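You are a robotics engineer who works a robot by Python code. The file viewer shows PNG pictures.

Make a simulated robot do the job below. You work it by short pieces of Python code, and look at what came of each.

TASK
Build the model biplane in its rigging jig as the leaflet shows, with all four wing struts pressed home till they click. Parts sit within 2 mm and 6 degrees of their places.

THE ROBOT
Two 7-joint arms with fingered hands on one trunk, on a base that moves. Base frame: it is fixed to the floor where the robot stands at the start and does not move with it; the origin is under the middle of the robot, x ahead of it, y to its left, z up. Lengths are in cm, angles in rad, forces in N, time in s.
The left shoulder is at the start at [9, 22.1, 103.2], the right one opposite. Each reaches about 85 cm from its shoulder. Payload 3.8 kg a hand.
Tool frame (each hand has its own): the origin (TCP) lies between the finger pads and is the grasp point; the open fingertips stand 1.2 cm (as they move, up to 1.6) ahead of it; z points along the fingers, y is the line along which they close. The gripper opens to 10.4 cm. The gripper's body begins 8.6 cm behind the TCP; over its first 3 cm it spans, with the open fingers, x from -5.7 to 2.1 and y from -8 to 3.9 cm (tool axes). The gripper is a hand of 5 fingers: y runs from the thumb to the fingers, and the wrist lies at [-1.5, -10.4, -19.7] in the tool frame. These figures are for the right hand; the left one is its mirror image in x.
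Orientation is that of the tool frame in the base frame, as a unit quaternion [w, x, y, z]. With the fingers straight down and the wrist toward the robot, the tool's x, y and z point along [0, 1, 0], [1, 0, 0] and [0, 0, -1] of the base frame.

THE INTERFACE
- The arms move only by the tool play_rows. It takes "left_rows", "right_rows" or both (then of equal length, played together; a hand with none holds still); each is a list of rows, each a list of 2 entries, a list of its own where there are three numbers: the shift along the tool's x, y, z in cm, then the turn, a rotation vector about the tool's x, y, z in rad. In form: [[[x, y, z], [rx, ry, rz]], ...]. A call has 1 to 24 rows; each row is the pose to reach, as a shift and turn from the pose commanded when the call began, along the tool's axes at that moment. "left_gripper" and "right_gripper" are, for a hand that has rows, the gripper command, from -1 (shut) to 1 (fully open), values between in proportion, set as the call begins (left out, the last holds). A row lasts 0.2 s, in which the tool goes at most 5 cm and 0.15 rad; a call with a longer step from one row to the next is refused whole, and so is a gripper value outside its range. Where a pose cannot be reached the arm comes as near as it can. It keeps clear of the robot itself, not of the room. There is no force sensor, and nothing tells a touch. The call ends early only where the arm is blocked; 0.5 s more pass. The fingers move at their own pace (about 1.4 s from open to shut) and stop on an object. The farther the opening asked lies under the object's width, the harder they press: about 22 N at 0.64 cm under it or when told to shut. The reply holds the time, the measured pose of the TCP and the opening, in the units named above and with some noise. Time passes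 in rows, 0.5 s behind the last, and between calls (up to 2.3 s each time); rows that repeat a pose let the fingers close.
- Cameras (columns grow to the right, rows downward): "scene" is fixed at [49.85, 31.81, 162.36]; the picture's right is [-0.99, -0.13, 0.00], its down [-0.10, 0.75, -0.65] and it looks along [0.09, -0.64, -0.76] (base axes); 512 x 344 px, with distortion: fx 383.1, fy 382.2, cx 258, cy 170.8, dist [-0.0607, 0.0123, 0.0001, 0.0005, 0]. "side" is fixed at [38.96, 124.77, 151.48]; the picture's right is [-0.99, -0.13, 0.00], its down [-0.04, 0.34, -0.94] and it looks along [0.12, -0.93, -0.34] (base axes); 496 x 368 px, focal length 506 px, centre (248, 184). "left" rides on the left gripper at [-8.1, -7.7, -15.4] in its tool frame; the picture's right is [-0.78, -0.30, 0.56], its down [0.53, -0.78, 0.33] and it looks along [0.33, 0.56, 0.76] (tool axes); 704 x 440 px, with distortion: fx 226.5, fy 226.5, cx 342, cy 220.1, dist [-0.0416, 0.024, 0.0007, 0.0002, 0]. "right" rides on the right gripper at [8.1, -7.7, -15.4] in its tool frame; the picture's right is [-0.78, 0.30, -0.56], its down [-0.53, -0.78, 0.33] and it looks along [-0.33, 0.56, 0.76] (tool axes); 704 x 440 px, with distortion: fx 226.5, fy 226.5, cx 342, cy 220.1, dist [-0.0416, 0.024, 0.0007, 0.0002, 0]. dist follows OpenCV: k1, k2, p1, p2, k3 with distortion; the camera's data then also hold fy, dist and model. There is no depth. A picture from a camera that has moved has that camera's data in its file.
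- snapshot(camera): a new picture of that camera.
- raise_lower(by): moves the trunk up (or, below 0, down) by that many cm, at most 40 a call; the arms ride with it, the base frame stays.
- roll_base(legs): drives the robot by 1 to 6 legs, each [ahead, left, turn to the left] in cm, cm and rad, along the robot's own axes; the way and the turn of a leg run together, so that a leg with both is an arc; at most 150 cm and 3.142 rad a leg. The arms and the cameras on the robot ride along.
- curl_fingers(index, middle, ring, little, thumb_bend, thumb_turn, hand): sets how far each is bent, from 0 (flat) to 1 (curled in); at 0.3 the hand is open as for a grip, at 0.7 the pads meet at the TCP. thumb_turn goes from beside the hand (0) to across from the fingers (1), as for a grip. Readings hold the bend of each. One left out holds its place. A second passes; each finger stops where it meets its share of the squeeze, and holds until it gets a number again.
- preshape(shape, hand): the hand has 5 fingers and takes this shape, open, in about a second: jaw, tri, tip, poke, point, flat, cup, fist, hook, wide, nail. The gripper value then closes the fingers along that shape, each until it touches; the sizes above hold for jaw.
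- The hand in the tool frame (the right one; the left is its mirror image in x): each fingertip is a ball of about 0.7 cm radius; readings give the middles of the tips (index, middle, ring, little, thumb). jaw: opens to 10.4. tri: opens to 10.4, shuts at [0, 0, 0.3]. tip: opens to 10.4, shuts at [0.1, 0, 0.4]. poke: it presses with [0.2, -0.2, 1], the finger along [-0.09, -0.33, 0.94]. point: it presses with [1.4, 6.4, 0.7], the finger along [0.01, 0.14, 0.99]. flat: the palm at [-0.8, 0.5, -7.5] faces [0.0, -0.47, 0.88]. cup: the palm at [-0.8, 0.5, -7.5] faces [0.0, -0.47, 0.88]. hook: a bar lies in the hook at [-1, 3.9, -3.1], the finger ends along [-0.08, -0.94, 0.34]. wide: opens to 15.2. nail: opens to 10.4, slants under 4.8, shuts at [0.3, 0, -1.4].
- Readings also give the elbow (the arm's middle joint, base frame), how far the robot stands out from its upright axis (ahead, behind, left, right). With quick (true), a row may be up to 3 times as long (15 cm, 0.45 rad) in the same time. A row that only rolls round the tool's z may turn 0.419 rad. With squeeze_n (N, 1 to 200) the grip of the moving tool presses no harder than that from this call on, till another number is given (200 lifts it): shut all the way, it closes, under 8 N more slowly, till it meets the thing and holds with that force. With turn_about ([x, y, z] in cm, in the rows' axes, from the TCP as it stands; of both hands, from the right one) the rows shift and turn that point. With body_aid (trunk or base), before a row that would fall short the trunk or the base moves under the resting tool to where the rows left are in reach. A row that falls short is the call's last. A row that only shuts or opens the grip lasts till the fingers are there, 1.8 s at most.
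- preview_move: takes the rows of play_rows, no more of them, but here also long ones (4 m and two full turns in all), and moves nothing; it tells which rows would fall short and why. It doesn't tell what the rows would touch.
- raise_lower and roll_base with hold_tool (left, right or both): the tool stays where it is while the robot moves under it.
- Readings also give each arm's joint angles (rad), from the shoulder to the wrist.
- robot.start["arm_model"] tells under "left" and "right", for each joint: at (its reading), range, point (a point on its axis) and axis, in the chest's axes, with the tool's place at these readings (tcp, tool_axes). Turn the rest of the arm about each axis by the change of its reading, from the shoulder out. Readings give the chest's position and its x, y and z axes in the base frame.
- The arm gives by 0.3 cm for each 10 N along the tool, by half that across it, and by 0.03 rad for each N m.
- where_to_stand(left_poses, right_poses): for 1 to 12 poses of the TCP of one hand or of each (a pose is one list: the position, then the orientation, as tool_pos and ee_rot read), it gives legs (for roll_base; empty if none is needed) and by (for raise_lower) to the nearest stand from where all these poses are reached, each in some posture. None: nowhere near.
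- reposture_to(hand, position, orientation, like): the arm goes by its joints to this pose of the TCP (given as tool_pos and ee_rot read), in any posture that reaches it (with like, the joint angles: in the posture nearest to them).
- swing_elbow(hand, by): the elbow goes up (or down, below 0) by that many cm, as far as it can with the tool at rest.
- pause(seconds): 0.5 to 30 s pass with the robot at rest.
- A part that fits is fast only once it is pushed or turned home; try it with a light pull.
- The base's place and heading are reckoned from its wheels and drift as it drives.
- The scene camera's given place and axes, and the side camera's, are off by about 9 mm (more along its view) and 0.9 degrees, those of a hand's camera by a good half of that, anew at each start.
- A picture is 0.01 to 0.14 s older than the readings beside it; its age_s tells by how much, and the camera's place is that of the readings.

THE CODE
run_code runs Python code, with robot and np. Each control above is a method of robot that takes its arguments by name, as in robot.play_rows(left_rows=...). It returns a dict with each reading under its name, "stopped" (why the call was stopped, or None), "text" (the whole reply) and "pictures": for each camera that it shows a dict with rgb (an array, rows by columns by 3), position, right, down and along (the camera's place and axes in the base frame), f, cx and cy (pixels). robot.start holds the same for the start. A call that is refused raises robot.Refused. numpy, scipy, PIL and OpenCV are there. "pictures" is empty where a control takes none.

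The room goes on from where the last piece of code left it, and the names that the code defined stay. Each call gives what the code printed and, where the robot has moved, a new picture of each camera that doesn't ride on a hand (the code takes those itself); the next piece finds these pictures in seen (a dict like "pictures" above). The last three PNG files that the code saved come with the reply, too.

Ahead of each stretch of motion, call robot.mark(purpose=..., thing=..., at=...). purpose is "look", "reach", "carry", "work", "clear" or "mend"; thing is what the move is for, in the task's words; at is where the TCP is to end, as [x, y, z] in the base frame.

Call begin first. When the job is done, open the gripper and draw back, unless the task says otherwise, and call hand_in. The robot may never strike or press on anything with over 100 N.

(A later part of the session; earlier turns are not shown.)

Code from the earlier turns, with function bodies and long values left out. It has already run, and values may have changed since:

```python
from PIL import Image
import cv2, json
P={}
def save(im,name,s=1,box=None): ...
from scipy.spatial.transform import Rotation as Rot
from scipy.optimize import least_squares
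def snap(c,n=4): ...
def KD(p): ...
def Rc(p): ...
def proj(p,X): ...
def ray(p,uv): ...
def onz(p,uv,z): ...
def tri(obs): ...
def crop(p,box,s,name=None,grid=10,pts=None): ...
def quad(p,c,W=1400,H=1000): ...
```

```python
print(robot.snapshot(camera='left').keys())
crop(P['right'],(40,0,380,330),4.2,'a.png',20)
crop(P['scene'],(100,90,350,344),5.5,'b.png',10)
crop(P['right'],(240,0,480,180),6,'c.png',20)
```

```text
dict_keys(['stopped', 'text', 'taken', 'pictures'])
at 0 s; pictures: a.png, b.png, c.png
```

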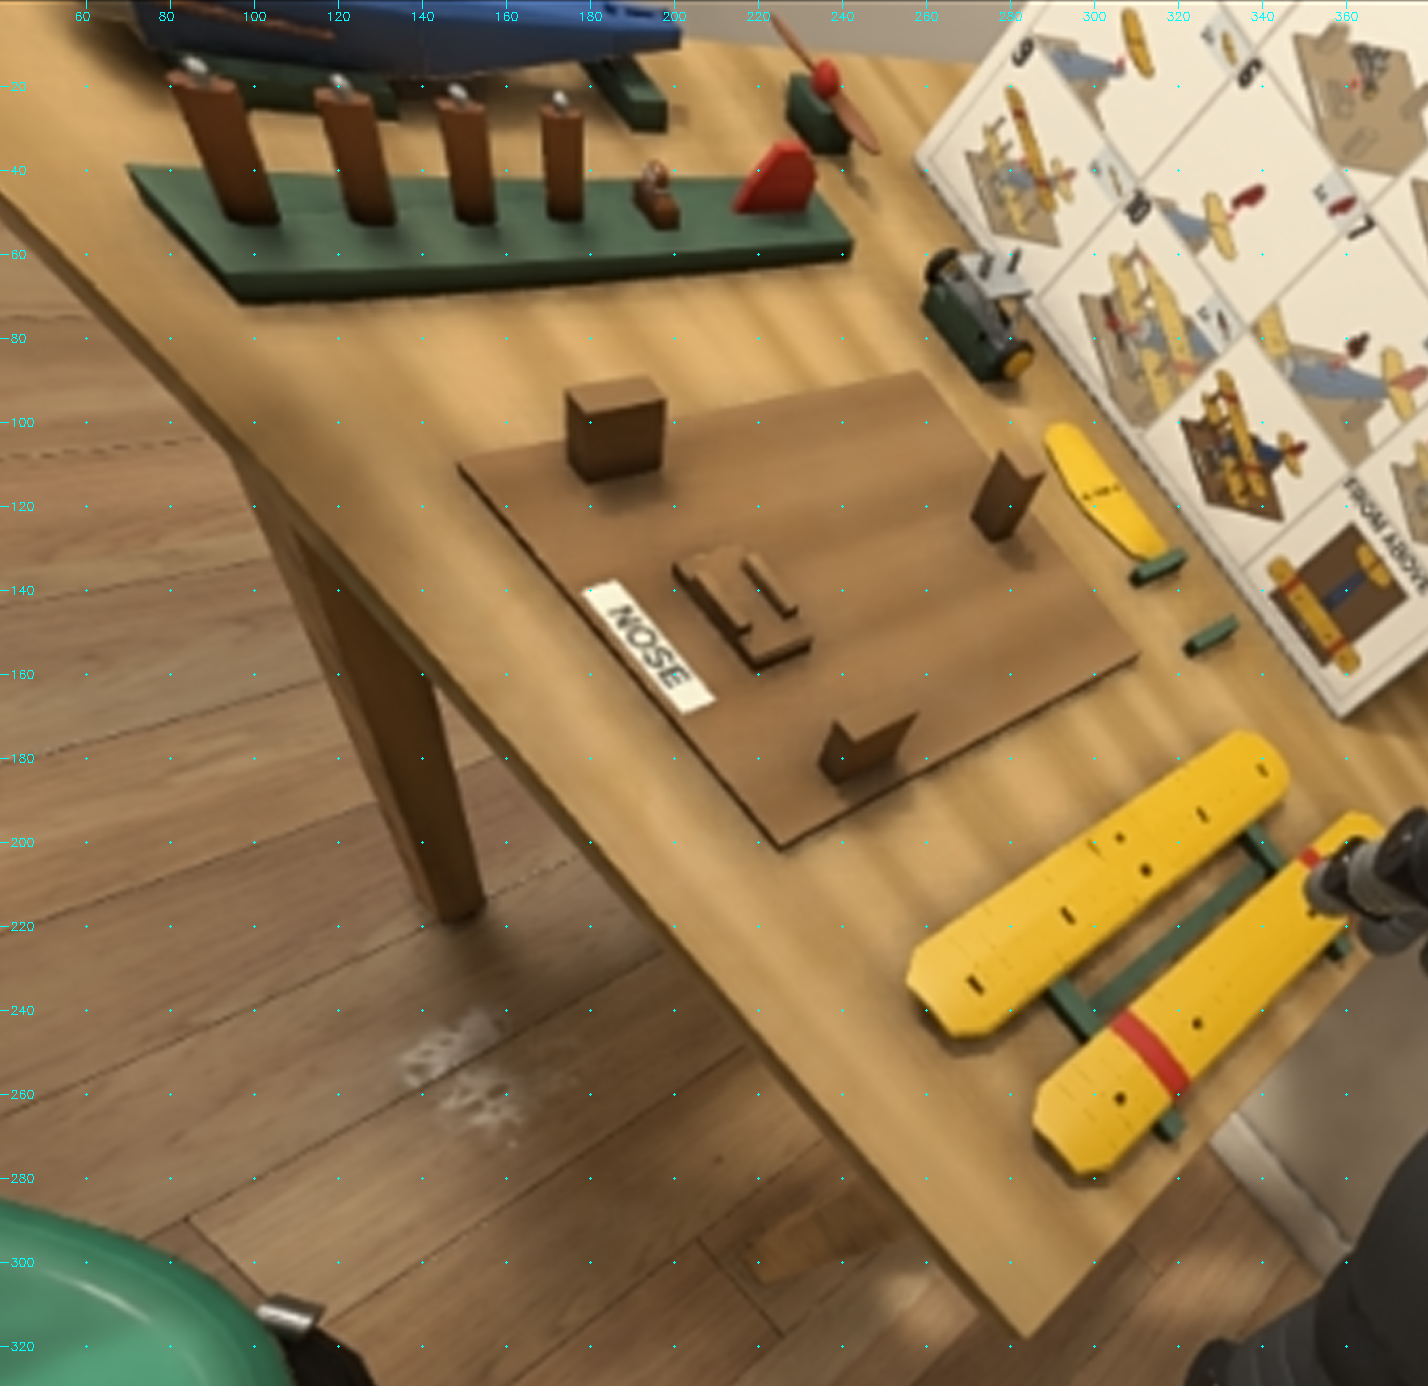

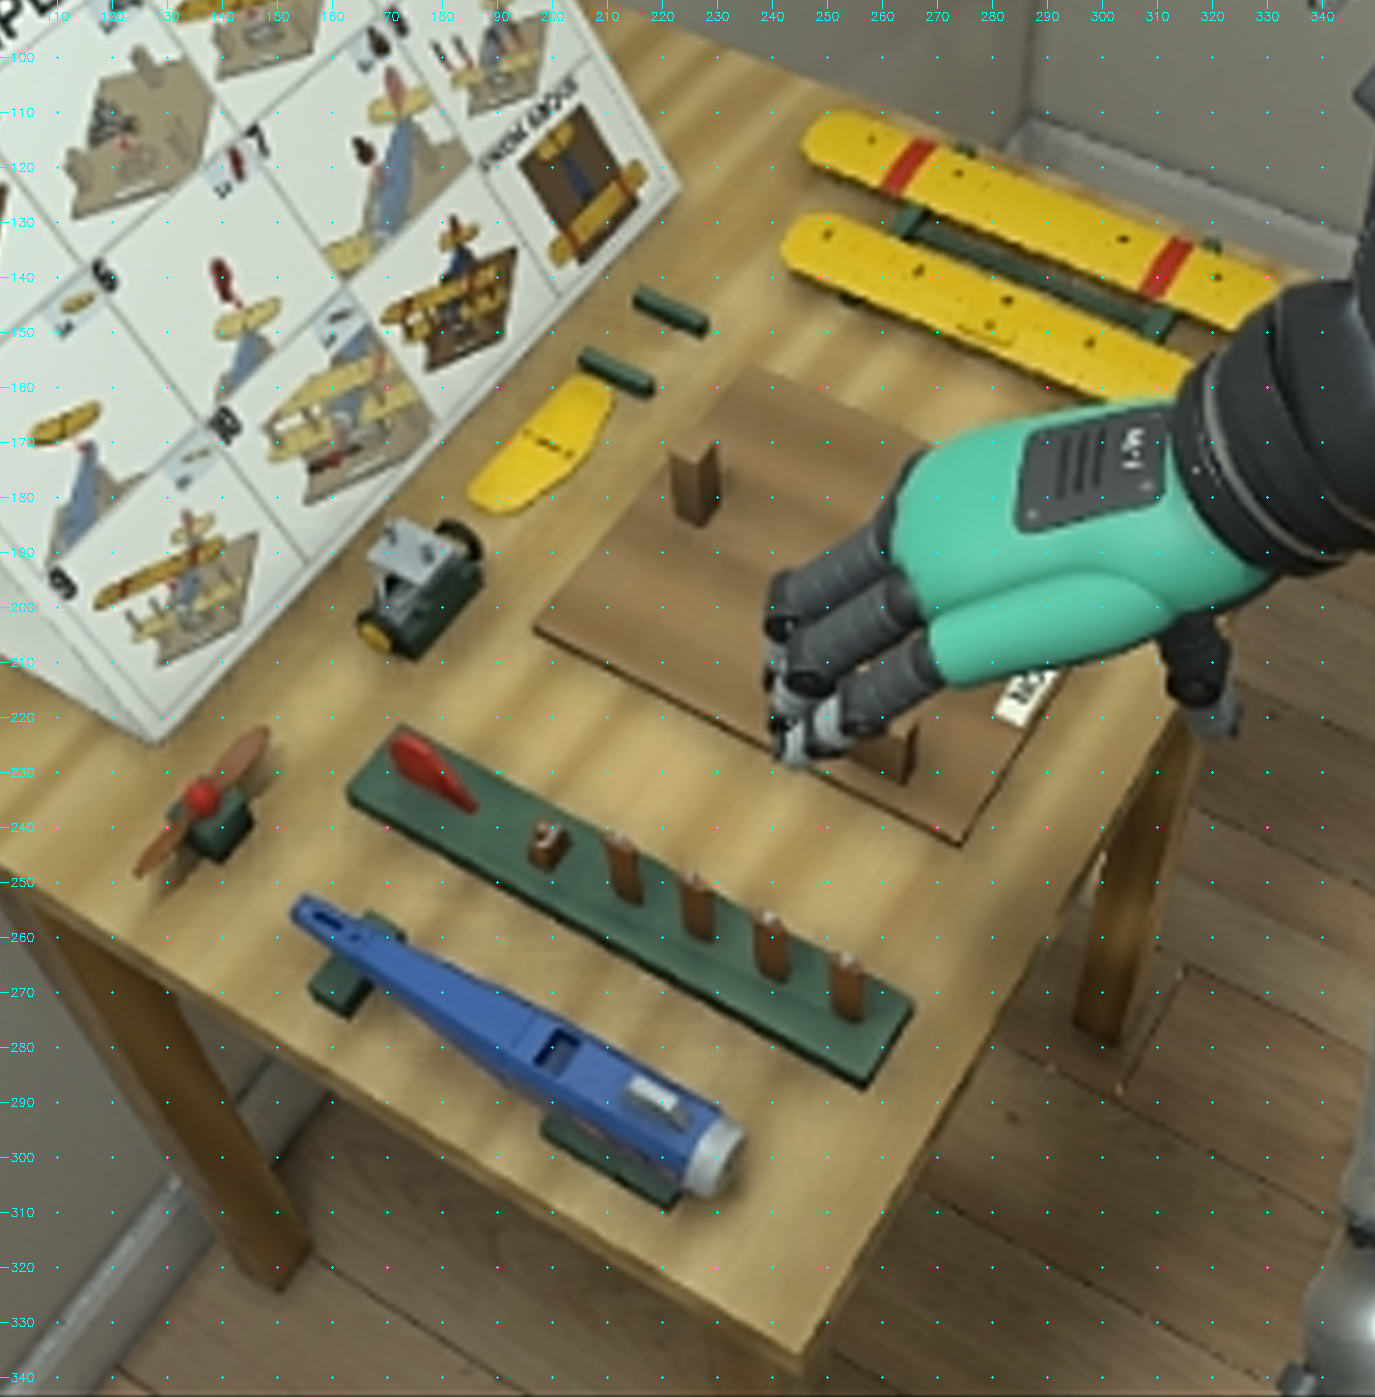

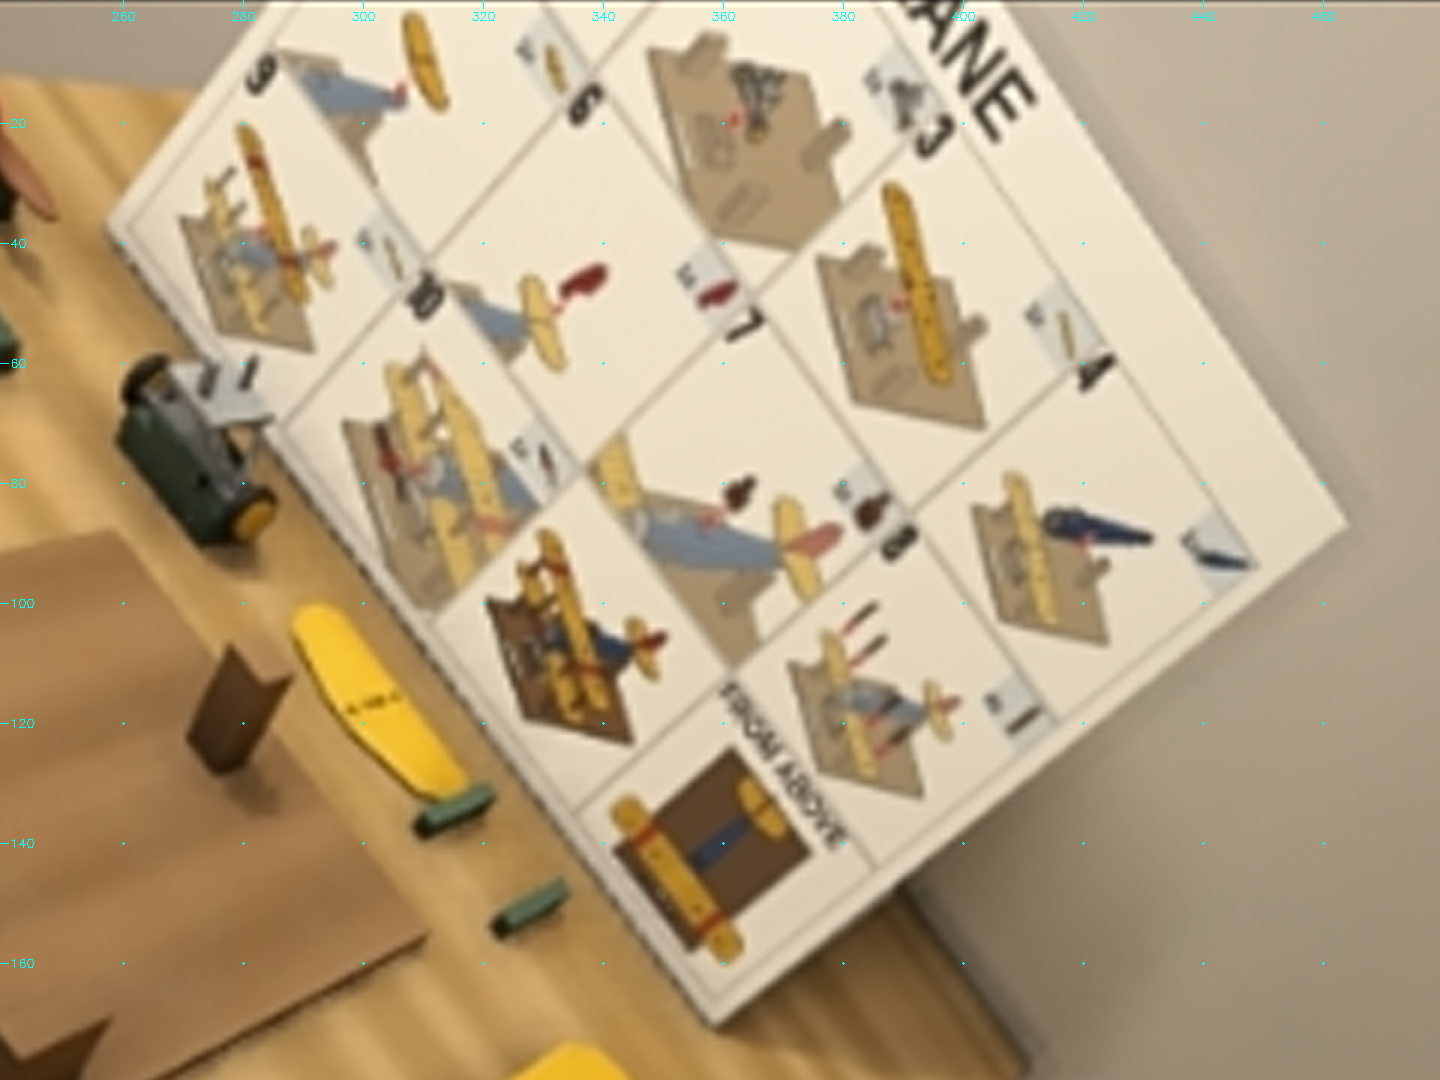

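```python
def cc(box,s,d): return {k:np.array([box[0]+v[0]/s-0.5,box[1]+v[1]/s-0.5]) for k,v in d.items()}
IM={'L0':P['left'],'R0':P['right'],'SC':P['scene'],'SD':P['side']}
OB={}
OB['L0']=cc((330,0),4,dict(jNL=(592,1026),jNR=(1344,946),jFL=(492,593),jFR=(1006,410),lBL=(228,541),lBR=(1296,73),tNL=(141,1180),s1=(318,1027),s2=(311,947),s3=(302,873),s4=(294,803),spin=(185,592),nFL=(772,958),nFR=(991,929),nNR=(1009,966),nNL=(784,994)))
OB['R0']=cc((40,0),4.2,dict(jNL=(458,463),jNR=(781,846),jFR=(1139,653),jFL=(918,371),lBL=(914,157),lBR=(1342,716),s1=(193,64),s2=(339,84),s3=(457,92),s4=(560,99),spin=(825,77),nFL=(615,579),nFR=(716,699),nNR=(685,714),nNL=(581,591),h2=(1068,915),h3=(1202,814),h4=(1262,769),c1=(1120,837),c2=(1146,870),u1=(1120,1098),u2=(1197,1023)))
OB['R0'].update(cc((240,0),6,dict(lTR=(1350,523))))
OB['SC']=cc((100,90),5.5,dict(jFL=(534,627),jNL=(961,844),jFR=(750,365),lBL=(157,745),lBR=(683,187),s1=(846,958),s2=(770,917),s3=(693,877),s4=(620,837),spin=(202,795),tNL=(800,1355),h4=(828,234),h3=(918,271),c2=(1007,300),c1=(990,325),h2=(1090,342),u2=(1123,238),u1=(1217,277),nNL=(1018,727),nFL=(995,714)))
OB['SC'].update(cc((30,20),4,dict(lTL=(56,424),lTR=(567,52))))
OB['SD']=cc((80,110),6,dict(jFL=(738,690),jNL=(1104,779),jNR=(1253,651),lBL=(416,750),lBR=(848,497),lTL=(162,227),lTR=(638,68),s1=(1013,748),s2=(950,733),s3=(887,718),s4=(827,706),spin=(473,733),tNL=(982,1005)))
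CAL={c:np.zeros(6) for c in ['left','right','scene','side']}
def corr(p,e=None):
    if e is None: e=CAL[p['cam']]
    R=Rc(p); q=dict(p)
    q['position']=p['position']+e[:3]@R
    R2=Rot.from_rotvec(e[3:]).as_matrix()@R
    q['right'],q['down'],q['along']=R2
    return q
PT={}
def bundle(extra=None,sig=0.4,verbose=True):
    names=sorted({k for o in OB.values() for k in o if sum(k in o2 for o2 in OB.values())>=2})
    cams=list(CAL); hand=[i for i in OB if IM[i]['cam'] in('left','right')]
    X0=[PT[n] if n in PT else tri([(corr(IM[i]),OB[i][n]) for i in OB if n in OB[i]])[0] for n in names]
    idx={n:i for i,n in enumerate(names)}
    def un(x):
        return {c:x[6*i:6*i+6] for i,c in enumerate(cams)},{h:x[24+6*i:30+6*i] for i,h in enumerate(hand)},x[24+6*len(hand):].reshape(-1,3)
    def f(x,rep=False):
        C,H,X=un(x); r=[]
        for i,o in OB.items():
            ks=[k for k in o if k in idx]
            if not ks: continue
            q=corr(IM[i],C[IM[i]['cam']]+(H[i] if i in H else 0))
            d=proj(q,X[[idx[k] for k in ks]])-np.array([o[k] for k in ks])
            if rep: print(i,'rms %.2f'%np.sqrt((d**2).mean()),{k:np.round(v,1).tolist() for k,v in zip(ks,d) if abs(v).max()>0.9})
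            r.append(d.ravel()/sig)
        for c in cams:
            s=1 if c in('scene','side') else 0.55
            r.append(C[c]/(s*np.array([.5,.5,.7,.009,.009,.009])))
        for h in hand: r.append(H[h]/np.array([.04,.04,.04,.002,.002,.002]))
        if extra: r.append(np.array(extra({n:X[idx[n]] for n in names})))
        return np.concatenate(r)
    x0=np.r_[np.concatenate([CAL[c] for c in cams]),np.zeros(6*len(hand)),np.ravel(X0)]
    s=least_squares(f,x0,loss='soft_l1',f_scale=2,x_scale='jac')
    C,H,X=un(s.x); CAL.update(C); PT.update({n:X[idx[n]] for n in names})
    for h in hand: IM[h]['own']=H[h]
    if verbose: f(s.x,True); print(CAL)
    return s
def flat(X):
    r=[]
    for g in [['jNL','jNR','jFL','jFR','nFL','nFR','nNR','nNL'],['s1','s2','s3','s4'],['lBL','lBR'],['lTL','lTR']]:
        z=np.array([X[k][2] for k in g]); r+=list((z-z.mean())/0.03)
    return r
s=bundle(flat)
for k,v in PT.items(): print(k,v)
for a,b in [('jNL','jFL'),('jNR','jFR'),('jNL','jNR'),('jFL','jFR'),('s1','s4'),('h2','h3'),('h3','h4'),('c1','c2'),('u1','u2')]:
    d=PT[b]-PT[a]; print(a,b,np.linalg.norm(d),np.degrees(np.arctan2(d[1],d[0])))
```

```text
L0 rms 0.20 {}
R0 rms 0.22 {}
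SC rms 0.18 {}
SD rms 0.19 {}
{'left': array([-0.026,  0.127,  0.412, -0.001, -0.002,  0.   ]), 'right': array([ 0.133, -0.116, -0.097, -0.001,  0.006, -0.005]), 'scene': array([ 0.545, -0.653,  0.555,  0.004,  0.   ,  0.013]), 'side': array([-0.048,  0.161, -0.377,  0.002, -0.008, -0.001])}
c1 [ 53.57  -44.194  83.666]
c2 [ 52.858 -46.106  83.623]
h2 [ 48.36  -43.769  83.649]
h3 [ 57.713 -47.43   83.714]
h4 [ 62.832 -49.437  83.751]
jFL [ 72.418 -22.856  82.576]
jFR [ 65.577 -40.606  82.572]
jNL [ 51.557 -14.618  82.554]
jNR [ 44.607 -32.295  82.557]
lBL [ 87.578 -14.056  82.399]
lBR [ 71.656 -53.227  82.412]
lTL [101.272 -19.628 108.664]
lTR [ 85.589 -58.873 108.662]
nFL [ 50.849 -21.22   82.581]
nFR [ 48.628 -26.919  82.575]
nNL [ 49.565 -20.733  82.572]
nNR [ 47.344 -26.453  82.57 ]
s1 [55.102 -5.583 88.353]
s2 [58.325 -6.952 88.338]
s3 [61.612 -8.194 88.344]
s4 [64.882 -9.502 88.341]
spin [ 83.354 -10.362  85.221]
tNL [54.865  7.366 81.874]
u1 [ 42.048 -49.617  83.492]
u2 [ 47.158 -51.604  83.651]
jNL jFL 22.42804732958116 -21.548857836386958
jNR jFR 22.557018671438634 -21.618948018132226
jNL jNR 18.99484012139537 -111.46485645522678
jFL jFR 19.0230604241027 -111.07655689244206
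s1 s4 10.535943836728888 -21.8324987180997
h2 h3 10.044352632057768 -21.379811609128318
h3 h4 5.49819406857354 -21.404931188617873
c1 c2 2.041155219392794 -110.41943341984337
u1 u2 5.484803333260413 -21.244393068697118
at 0 s; pictures: none, as the robot has not moved
```

```python
TH=np.radians(-21.4); O=np.r_[(PT['jNL'][:2]+PT['jNR'][:2])/2,0]
RT=Rot.from_euler('z',TH).as_matrix()
def W(t): return np.array(t,float)@RT.T+O
def T(w): return (np.array(w,float)-O)@RT
for k,v in PT.items(): print(k,T(v))
def C(i):
    p=IM[i] if isinstance(i,str) else i
    return corr(p,CAL[p['cam']]+p.get('own',0))
def ortho(q,z,ur,vr,s,name=None,grid=1):
    # picture: up = +u, left = +v
    Hh=int((ur[1]-ur[0])*s);Ww=int((vr[1]-vr[0])*s)
    U,V=np.meshgrid(ur[1]-(np.arange(Hh)+.5)/s,vr[1]-(np.arange(Ww)+.5)/s,indexing='ij')
    X=W(np.c_[U.ravel(),V.ravel(),np.full(U.size,z)])
    uv=proj(q,X).astype(np.float32).reshape(Hh,Ww,2)
    o=np.ascontiguousarray(np.clip(cv2.remap(q['rgb'].astype(np.float32),uv[...,0],uv[...,1],cv2.INTER_CUBIC),0,255).astype(np.uint8))
    if grid:
        for u in np.arange(np.ceil(ur[0]/grid)*grid,ur[1],grid):
            Y=int((ur[1]-u)*s); cv2.putText(o,'%g'%round(u,2),(0,Y+4),0,0.4,(0,255,255),1)
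            for v in np.arange(np.ceil(vr[0]/grid)*grid,vr[1],grid):
                cv2.circle(o,(int((vr[1]-v)*s),Y),1,(0,255,255),-1)
        for v in np.arange(np.ceil(vr[0]/grid)*grid,vr[1],grid):
            cv2.putText(o,'%g'%round(v,2),(int((vr[1]-v)*s)-8,12),0,0.4,(0,255,255),1)
    if name: Image.fromarray(o).save(name)
    return o
ortho(C('L0'),82.56,(-6,42),(-36,32),21,'a.png',2)
ortho(C('R0'),83.67,(-6,42),(-36,32),21,'b.png',2)
ortho(C('SC'),83.67,(-6,42),(-36,32),21,'c.png',2)
print(T([0,0,0]),T([9,22.1,103]),T([9,-22.1,103]))
```

```text
c1 [ 12.676 -17.305  83.666]
c2 [ 12.711 -19.345  83.623]
h2 [  7.671 -18.81   83.649]
h3 [ 17.715 -18.807  83.714]
h4 [ 23.213 -18.807  83.751]
jFL [22.439  9.439 82.576]
jFR [22.546 -9.584 82.572]
jNL [ 0.011  9.497 82.554]
jNR [-0.011 -9.497 82.557]
lBL [33.342 23.164 82.399]
lBR [ 32.811 -19.117  82.412]
lTL [ 48.126  22.972 108.664]
lTR [ 47.844 -19.289 108.662]
nFL [ 1.76   3.092 82.581]
nFR [ 1.772 -3.024 82.575]
nNL [ 0.387  3.077 82.572]
nNR [ 0.406 -3.059 82.57 ]
s1 [ 0.014 19.202 88.353]
s2 [ 3.514 19.104 88.338]
s3 [ 7.028 19.147 88.344]
s4 [10.55  19.123 88.341]
spin [28.062 25.061 85.221]
tNL [-4.932 31.173 81.874]
u1 [  3.928 -26.559  83.492]
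u2 [  9.41  -26.544  83.651]
[-53.326   4.295   0.   ] [-53.01   28.156 103.   ] [-36.883 -12.997 103.   ]
at 0 s; pictures: a.png, b.png, c.png
```

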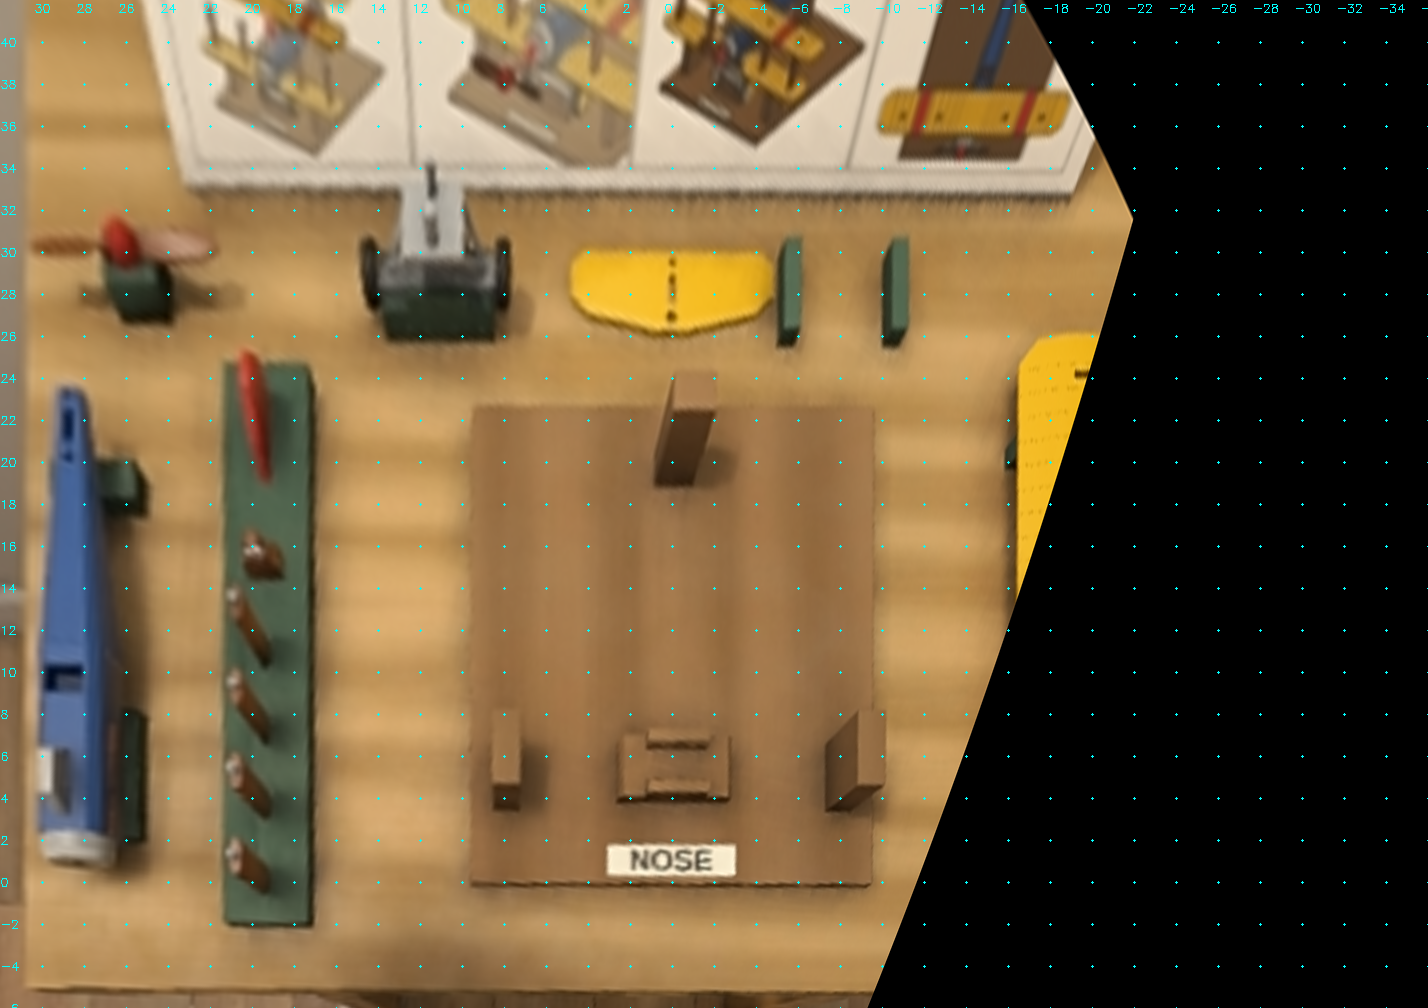

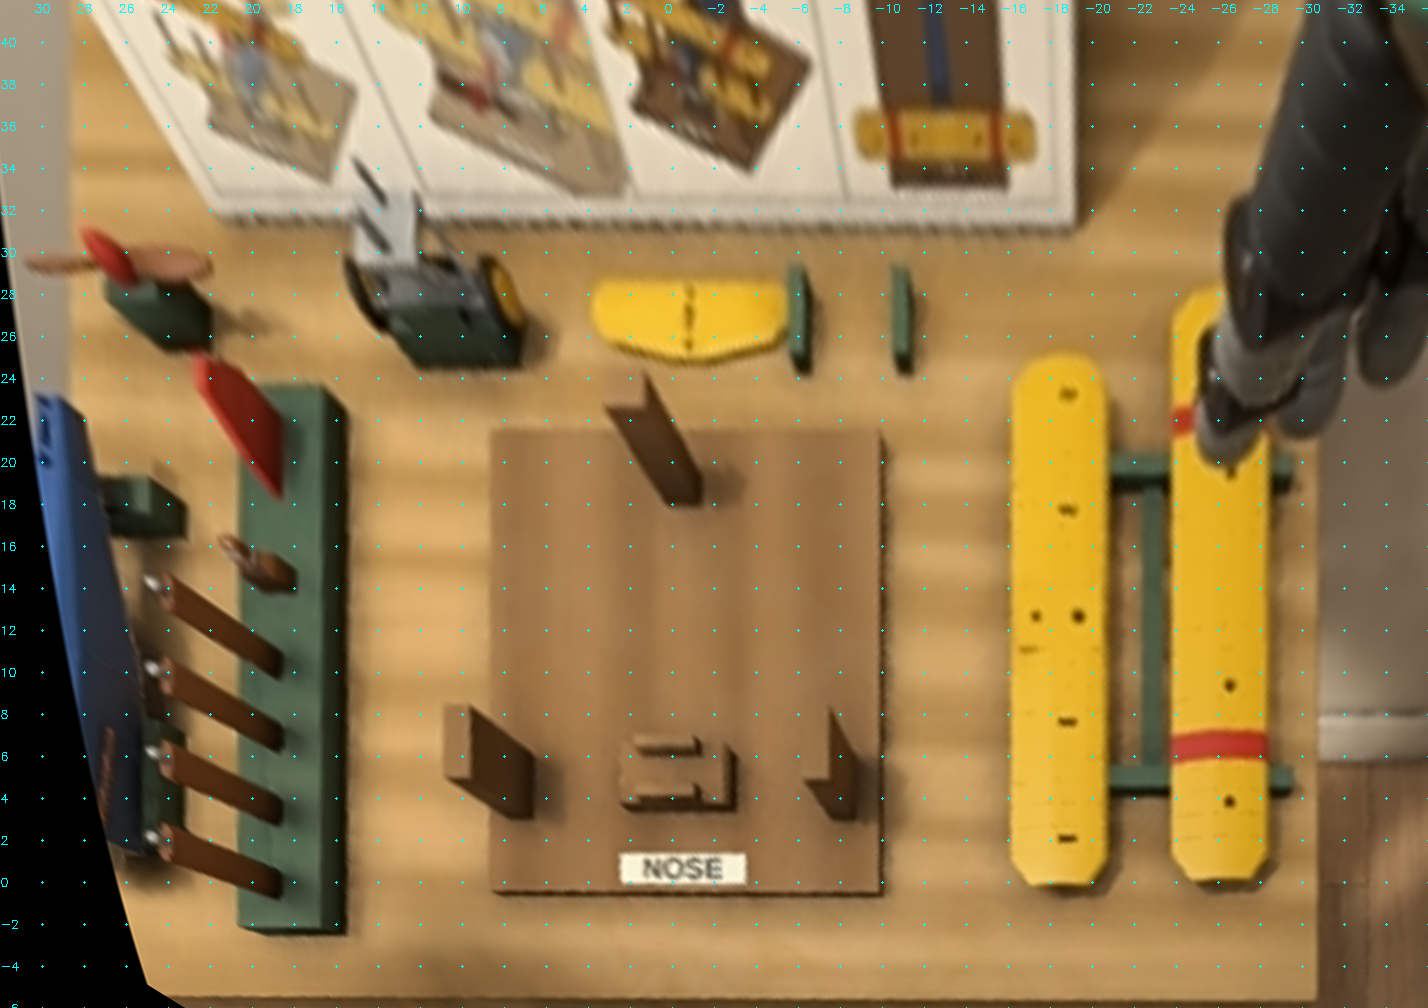

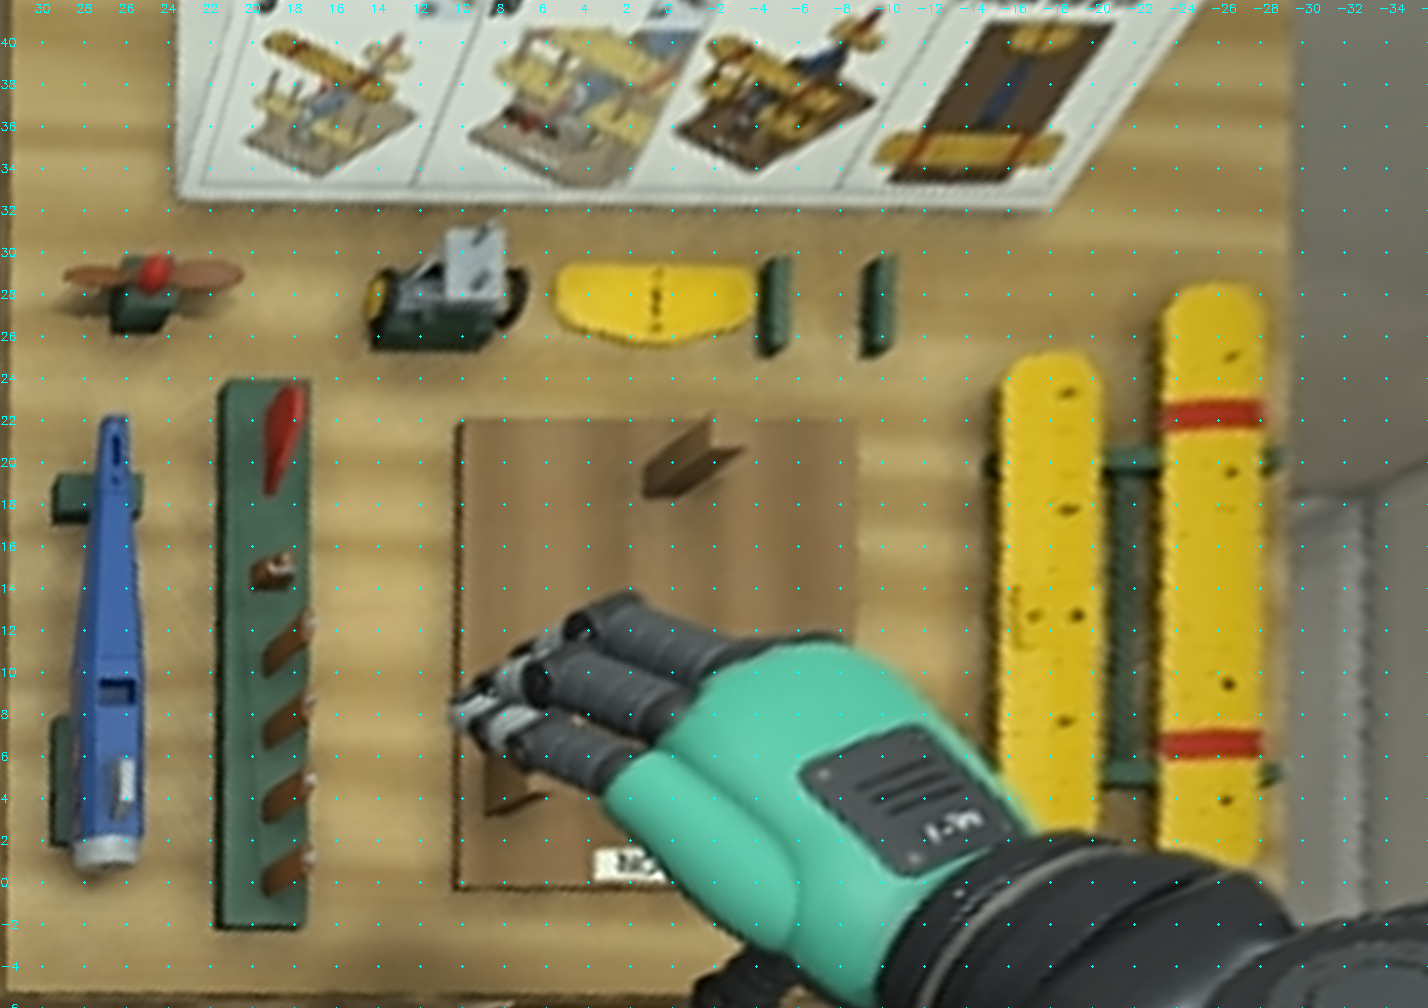

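```python
print('corner',T(onz(C('SC'),[[287,116],[330,132],[420,158]],0)))
print('legs',T(onz(C('SC'),[[151,324],[300,280]],0)),T(onz(C('R0'),[[148,218]],0)))
for z in (15,25,35): print('base front',z,onz(C('R0'),[[108,330],[60,293]],z),onz(C('L0'),[[540,385],[448,430],[660,430]],z))
def Rdown(yaw,tilt=0,roll=0):
    # tool pointing down, tool y along jig direction yaw (deg); tilt about tool x, roll about tool y
    R0=np.array([[0,1,0],[1,0,0],[0,0,-1.]]).T
    return Rot.from_euler('z',yaw,degrees=True).as_matrix()@R0@Rot.from_euler('x',tilt,degrees=True).as_matrix()@Rot.from_euler('y',roll,degrees=True).as_matrix()
def q_of(R):
    q=Rot.from_matrix(R).as_quat(); return [float(q[3]),float(q[0]),float(q[1]),float(q[2])]
def R_of(q): return Rot.from_quat([q[1],q[2],q[3],q[0]]).as_matrix()
def pose(t,yaw,tilt=0): return [float(v) for v in W(t)]+q_of(RT@Rdown(yaw,tilt))
Lp=[pose((28,11,85),0),pose((8,27,85),-90),pose((8,0,88),-90),pose((0,19,87),-90),pose((21,19,85),-90),pose((21,0,90),-90),pose((28,25,85),0),pose((5,-10.5,90),-90),pose((5,0,86),0),pose((28,0,83),0)]
Rp=[pose((12.7,-18.3,84),90),pose((14.4,-26,84),90),pose((5,0,87),0),pose((5,0,93),0)]
r=robot.where_to_stand(left_poses=Lp,right_poses=Rp); print(r['text'])
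```

```text
corner [[  54.977 -117.69     0.   ]
 [  25.673 -117.918    0.   ]
 [ -28.186 -124.441    0.   ]]
legs [[ 45.407  26.603   0.   ]
 [  0.069 -22.359   0.   ]] [[-0.04  23.077  0.   ]]
base front 15 [[ 16.996 -20.886  15.   ]
 [ 22.214  -4.512  15.   ]] [[ 21.941  -9.82   15.   ]
 [ 16.471  25.6    15.   ]
 [ 10.313 -26.992  15.   ]]
base front 25 [[ 17.906 -22.401  25.   ]
 [ 22.634  -7.562  25.   ]] [[ 23.793 -10.072  25.   ]
 [ 18.819  22.127  25.   ]
 [ 13.222 -25.682  25.   ]]
base front 35 [[ 18.816 -23.916  35.   ]
 [ 23.055 -10.613  35.   ]] [[ 25.644 -10.324  35.   ]
 [ 21.168  18.654  35.   ]
 [ 16.131 -24.373  35.   ]]
legs: [[15.0, -7.5, 0.0], [0.0, 0.0, -0.524]]
by: 0.0
at 0 s; pictures: scene, side
```

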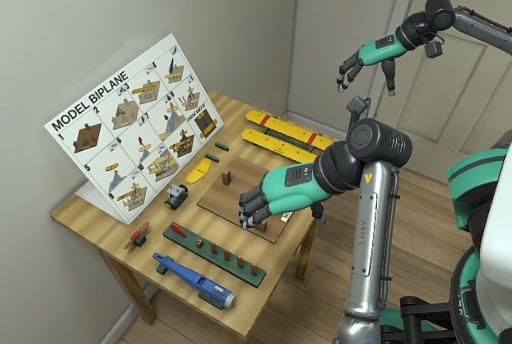

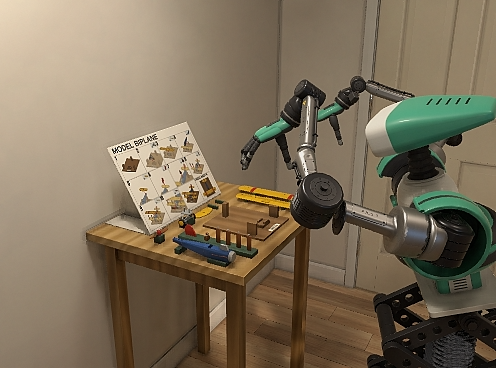

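```python
AM=robot.start['arm_model']
def fk(h,q,pts=False):
    m=AM[h]; R=np.eye(3); t=np.zeros(3); ps=[];ax=[]
    for i in range(7):
        a=np.array(m['axis'][i]);a/=np.linalg.norm(a); p=np.array(m['point'][i])
        ps.append(R@p+t); ax.append(R@a)
        Ri=Rot.from_rotvec(a*(q[i]-m['at'][i])).as_matrix()
        t=t+R@(p-Ri@p); R=R@Ri
    A=np.array(m['tool_axes']).T
    if pts: return R@np.array(m['tcp'])+t,R@A,np.array(ps),np.array(ax)
    return R@np.array(m['tcp'])+t,R@A
CH0=(np.array(robot.start['chest position']),np.array(robot.start['chest axes']).T)
def ik(h,p,R,q0=None,n=6):
    # p,R in chest frame
    rg=np.array(AM[h]['range']); mid=rg.mean(1); hw=(rg[:,1]-rg[:,0])/2
    best=None; rs=np.random.RandomState(0)
    for k in range(n):
        q=np.array(q0 if (k==0 and q0 is not None) else (AM[h]['at'] if k<=1 else mid+hw*rs.uniform(-.7,.7,7)),float)
        for it in range(60):
            a,B,ps,ax=fk(h,q,True)
            e=np.r_[p-a,20*Rot.from_matrix(R@B.T).as_rotvec()]
            J=np.r_[np.cross(ax,a-ps).T,20*ax.T]
            Ji=J.T@np.linalg.inv(J@J.T+1.0*np.eye(6))
            g=-((q-mid)/hw)**5*0.3
            dq=Ji@e+(np.eye(7)-Ji@J)@g*(it<45)
            dq*=min(1,0.4/np.abs(dq).max())
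            q=np.clip(q+dq,rg[:,0],rg[:,1])
        err=np.linalg.norm(e); mg=np.minimum(q-rg[:,0],rg[:,1]-q).min()
        sc=mg-err
        if best is None or sc>best[0]: best=(sc,q,err,mg,ps[3])
    return best
def test(stand,hd,dz,h,t,yaw,tilt=0,n=3):
    Rb=Rot.from_euler('z',hd,degrees=True).as_matrix()
    cp=np.r_[stand,dz]+Rb@CH0[0]; cR=Rb@CH0[1]
    b=ik(h,cR.T@(np.array(t)-cp),cR.T@Rdown(yaw,tilt),n=n)
    return b
cases=[('left',(28,11,85),0),('left',(8,27,85),-90),('left',(8,0,88),-90),('left',(0,19,87),-90),('left',(21,19,85),-90),('left',(21,0,90),-90),('left',(28,25,85),0),('left',(5,-10.5,90),-90),('left',(5,0,86),0),('left',(28,0,83),0),('right',(12.7,-18.3,84),90),('right',(14.4,-26,84),90),('right',(5,0,87),0),('right',(28,0,83),0)]
import time
for st,hd,dz in [((-36,2),0,0),((-33,2),0,0),((-39,2),0,0),((-36,2),-8,0)]:
    t0=time.time()
    print(st,hd,dz,[round(test(st,hd,dz,*c)[0],2) for c in cases],time.time()-t0)
```

```text
(-36, 2) 0 0 [np.float64(0.65), np.float64(0.53), np.float64(0.54), np.float64(0.15), np.float64(0.56), np.float64(0.63), np.float64(0.75), np.float64(0.65), np.float64(0.23), np.float64(0.63), np.float64(0.62), np.float64(0.53), np.float64(-0.97), np.float64(-8.33)] 2.3705849647521973
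(-33, 2) 0 0 [np.float64(0.62), np.float64(0.41), np.float64(0.43), np.float64(0.05), np.float64(0.58), np.float64(0.66), np.float64(0.64), np.float64(0.55), np.float64(0.15), np.float64(0.6), np.float64(0.54), np.float64(0.58), np.float64(-1.37), np.float64(-5.97)] 2.3174030780792236
(-39, 2) 0 0 [np.float64(0.68), np.float64(0.57), np.float64(0.66), np.float64(0.26), np.float64(0.53), np.float64(0.6), np.float64(0.77), np.float64(0.72), np.float64(0.31), np.float64(0.65), np.float64(0.59), np.float64(0.49), np.float64(-0.85), np.float64(-11.23)] 2.3427743911743164
(-36, 2) -8 0 [np.float64(0.62), np.float64(0.44), np.float64(0.41), np.float64(0.06), np.float64(0.58), np.float64(0.64), np.float64(0.65), np.float64(0.51), np.float64(0.11), np.float64(0.59), np.float64(0.59), np.float64(0.5), np.float64(-6.14), np.float64(-15.58)] 2.8554527759552
at 0 s; pictures: none, as the robot has not moved
```

```python
for st,hd,dz in [((-38,2),0,0),((-38,2),0,8)]:
    print(st,hd,dz)
    for c in cases:
        b=test(st,hd,dz,*c,n=12); print(c,b[1],'err %.2f mg %.2f'%(b[2],b[3]),'elbow',b[4])
```

```text
(-38, 2) 0 0
('left', (28, 11, 85), 0) [ 2.004  0.592 -1.719  1.577 -2.019  1.169 -2.032] err 0.00 mg 0.84 elbow [27.626 35.972 10.491]
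('left', (8, 27, 85), -90) [ 1.269  1.305 -0.865  1.909 -1.116  1.403  2.115] err 0.00 mg 0.60 elbow [13.937 49.699 -1.069]
('left', (8, 0, 88), -90) [ 1.534  0.591 -1.079  1.897  1.625 -1.333 -0.348] err 0.00 mg 0.62 elbow [29.695 36.233  0.483]
('left', (0, 19, 87), -90) [ 0.039  2.047  0.247  2.29  -0.633  0.859  2.046] err 0.00 mg 0.22 elbow [ 6.288 47.735 14.147]
('left', (21, 19, 85), -90) [ 1.826  0.832 -1.479  1.371 -1.041  1.311  2.05 ] err 0.00 mg 0.70 elbow [25.031 41.723  5.79 ]
('left', (21, 0, 90), -90) [ 1.96   0.412 -1.534  1.258 -1.064  1.194  2.36 ] err 0.00 mg 0.64 elbow [29.772 31.101 10.731]
('left', (28, 25, 85), 0) [ 1.63   0.903 -1.229  1.643  1.017 -1.249  0.739] err 0.00 mg 0.76 elbow [24.137 43.326  2.2  ]
('left', (5, -10.5, 90), -90) [ 1.723  0.325 -1.25   1.795  1.588 -1.229 -0.133] err 0.00 mg 0.72 elbow [32.064 28.769  5.28 ]
('left', (5, 0, 86), 0) [ 2.242  0.428 -1.783  2.233 -1.957  1.472 -1.292] err 0.00 mg 0.28 elbow [26.1   31.601 16.798]
('left', (28, 0, 83), 0) [ 1.998  0.266 -1.774  1.375 -2.019  1.175 -1.89 ] err 0.00 mg 0.67 elbow [30.548 26.999 11.464]
('right', (12.7, -18.3, 84), 90) [ 1.735  1.137 -1.407  1.766 -1.073  1.265  2.126] err 0.00 mg 0.74 elbow [ 18.609 -47.37    2.937]
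('right', (14.4, -26, 84), 90) [ 1.731  1.191 -1.397  1.588 -1.015  1.386  1.924] err 0.00 mg 0.62 elbow [ 17.241 -48.141   2.688]
('right', (5, 0, 87), 0) [ 2.116  0.601 -1.661  2.323  1.128 -1.567  1.737] err 0.00 mg 0.19 elbow [ 26.108 -36.199  13.154]
('right', (28, 0, 83), 0) [ 1.991  0.385 -1.761  1.463 -2.038  1.168 -1.92 ] err 0.00 mg 0.79 elbow [ 29.899 -30.372  11.004]
(-38, 2) 0 8
('left', (28, 11, 85), 0) [ 1.54   0.572 -1.334  1.556  0.766 -1.258  1.018] err 0.00 mg 0.75 elbow [30.092 35.492 -0.085]
('left', (8, 27, 85), -90) [ 0.957  1.253 -0.729  1.888 -1.243  1.307  2.024] err 0.00 mg 0.62 elbow [14.218 49.243 -4.505]
('left', (8, 0, 88), -90) [ 1.239  0.549 -0.98   1.901  1.404 -1.346 -0.438] err 0.00 mg 0.61 elbow [29.27  35.262 -6.936]
('left', (0, 19, 87), -90) [ 0.726  1.289 -0.524  2.286 -1.361  1.213  2.348] err 0.00 mg 0.23 elbow [12.224 49.751 -5.415]
('left', (21, 19, 85), -90) [ 1.678  0.82  -1.488  1.349 -1.088  1.201  1.964] err 0.00 mg 0.81 elbow [25.893 41.453  2.626]
('left', (21, 0, 90), -90) [ 1.555  0.368 -1.143  1.283  1.646 -1.306 -0.769] err 0.00 mg 0.70 elbow [32.194 30.117  0.81 ]
('left', (28, 25, 85), 0) [ 1.441  0.887 -1.202  1.623  0.882 -1.13   0.769] err 0.00 mg 0.88 elbow [24.522 43.005 -1.591]
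('left', (5, -10.5, 90), -90) [ 1.433  0.307 -1.187  1.816  1.345 -1.256 -0.197] err 0.00 mg 0.70 elbow [32.513 28.318 -2.813]
('left', (5, 0, 86), 0) [ 2.101  0.376 -1.934  2.219 -2.183  1.423 -1.181] err 0.00 mg 0.29 elbow [28.803 30.269 13.365]
('left', (28, 0, 83), 0) [ 1.553  0.255 -1.398  1.336  0.687 -1.284  1.131] err 0.00 mg 0.66 elbow [32.962 26.663  0.013]
('right', (12.7, -18.3, 84), 90) [ 1.582  1.12  -1.443  1.737 -1.135  1.132  2.029] err 0.00 mg 0.78 elbow [ 19.322 -47.108   0.574]
('right', (14.4, -26, 84), 90) [ 1.578  1.172 -1.424  1.559 -1.05   1.251  1.817] err 0.00 mg 0.76 elbow [ 17.997 -47.874   0.559]
('right', (5, 0, 87), 0) [ 1.761  0.603 -1.646  2.319  0.787 -1.629  1.716] err 0.00 mg 0.19 elbow [ 29.264 -36.238   4.679]
('right', (28, 0, 83), 0) [ 1.872  0.358 -1.834  1.424 -2.162  1.063 -1.835] err 0.00 mg 0.70 elbow [ 31.273 -29.659   7.686]
at 0 s; pictures: none, as the robot has not moved
```

```python
def view(q,t,half,px=450):
    # virtual pinhole view centred on jig-frame point t, upright (z up), half-width in cm
    X=W(t); d=X-q['position']; L=np.linalg.norm(d); d/=L
    r=np.cross(d,[0,0,1.]); r/=np.linalg.norm(r); dn=np.cross(d,r)
    a=(np.arange(px)+.5)/px*2*half-half
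    A,B=np.meshgrid(a,a)
    uv=proj(q,X+A.reshape(-1,1)*r+B.reshape(-1,1)*dn).astype(np.float32).reshape(px,px,2)
    o=np.ascontiguousarray(np.clip(cv2.remap(q['rgb'].astype(np.float32),uv[...,0],uv[...,1],cv2.INTER_LANCZOS4),0,255).astype(np.uint8))
    v=dict(position=q['position'],right=r,down=dn,along=d,f=px/2/half*L,cx=px/2-.5,cy=px/2-.5,rgb=o,cam='virt')
    return v
def sheet(rows,name,gamma=1.0):
    im=np.vstack([np.hstack([v['rgb'] if isinstance(v,dict) else v for v in r]) for r in rows])
    if gamma!=1: im=(255*(im/255.)**gamma).astype(np.uint8)
    Image.fromarray(im).save(name)
sheet([[view(C(i),t,h,370) for i in ['L0','R0','SC','SD']] for t,h in [((27.5,11,85),5),((28,25,84.5),5),((5.3,0,84),4),((17,19,84.5),6)]],'a.png',0.75)
sheet([[view(C(i),t,h,370) for i in ['L0','R0','SC','SD']] for t,h in [((19,27,85),5),((5,27,85),6),((28,0,82.5),6),((12.7,-18,83.6),5)]],'b.png',0.75)
```

```text
at 0 s; pictures: a.png, b.png
```

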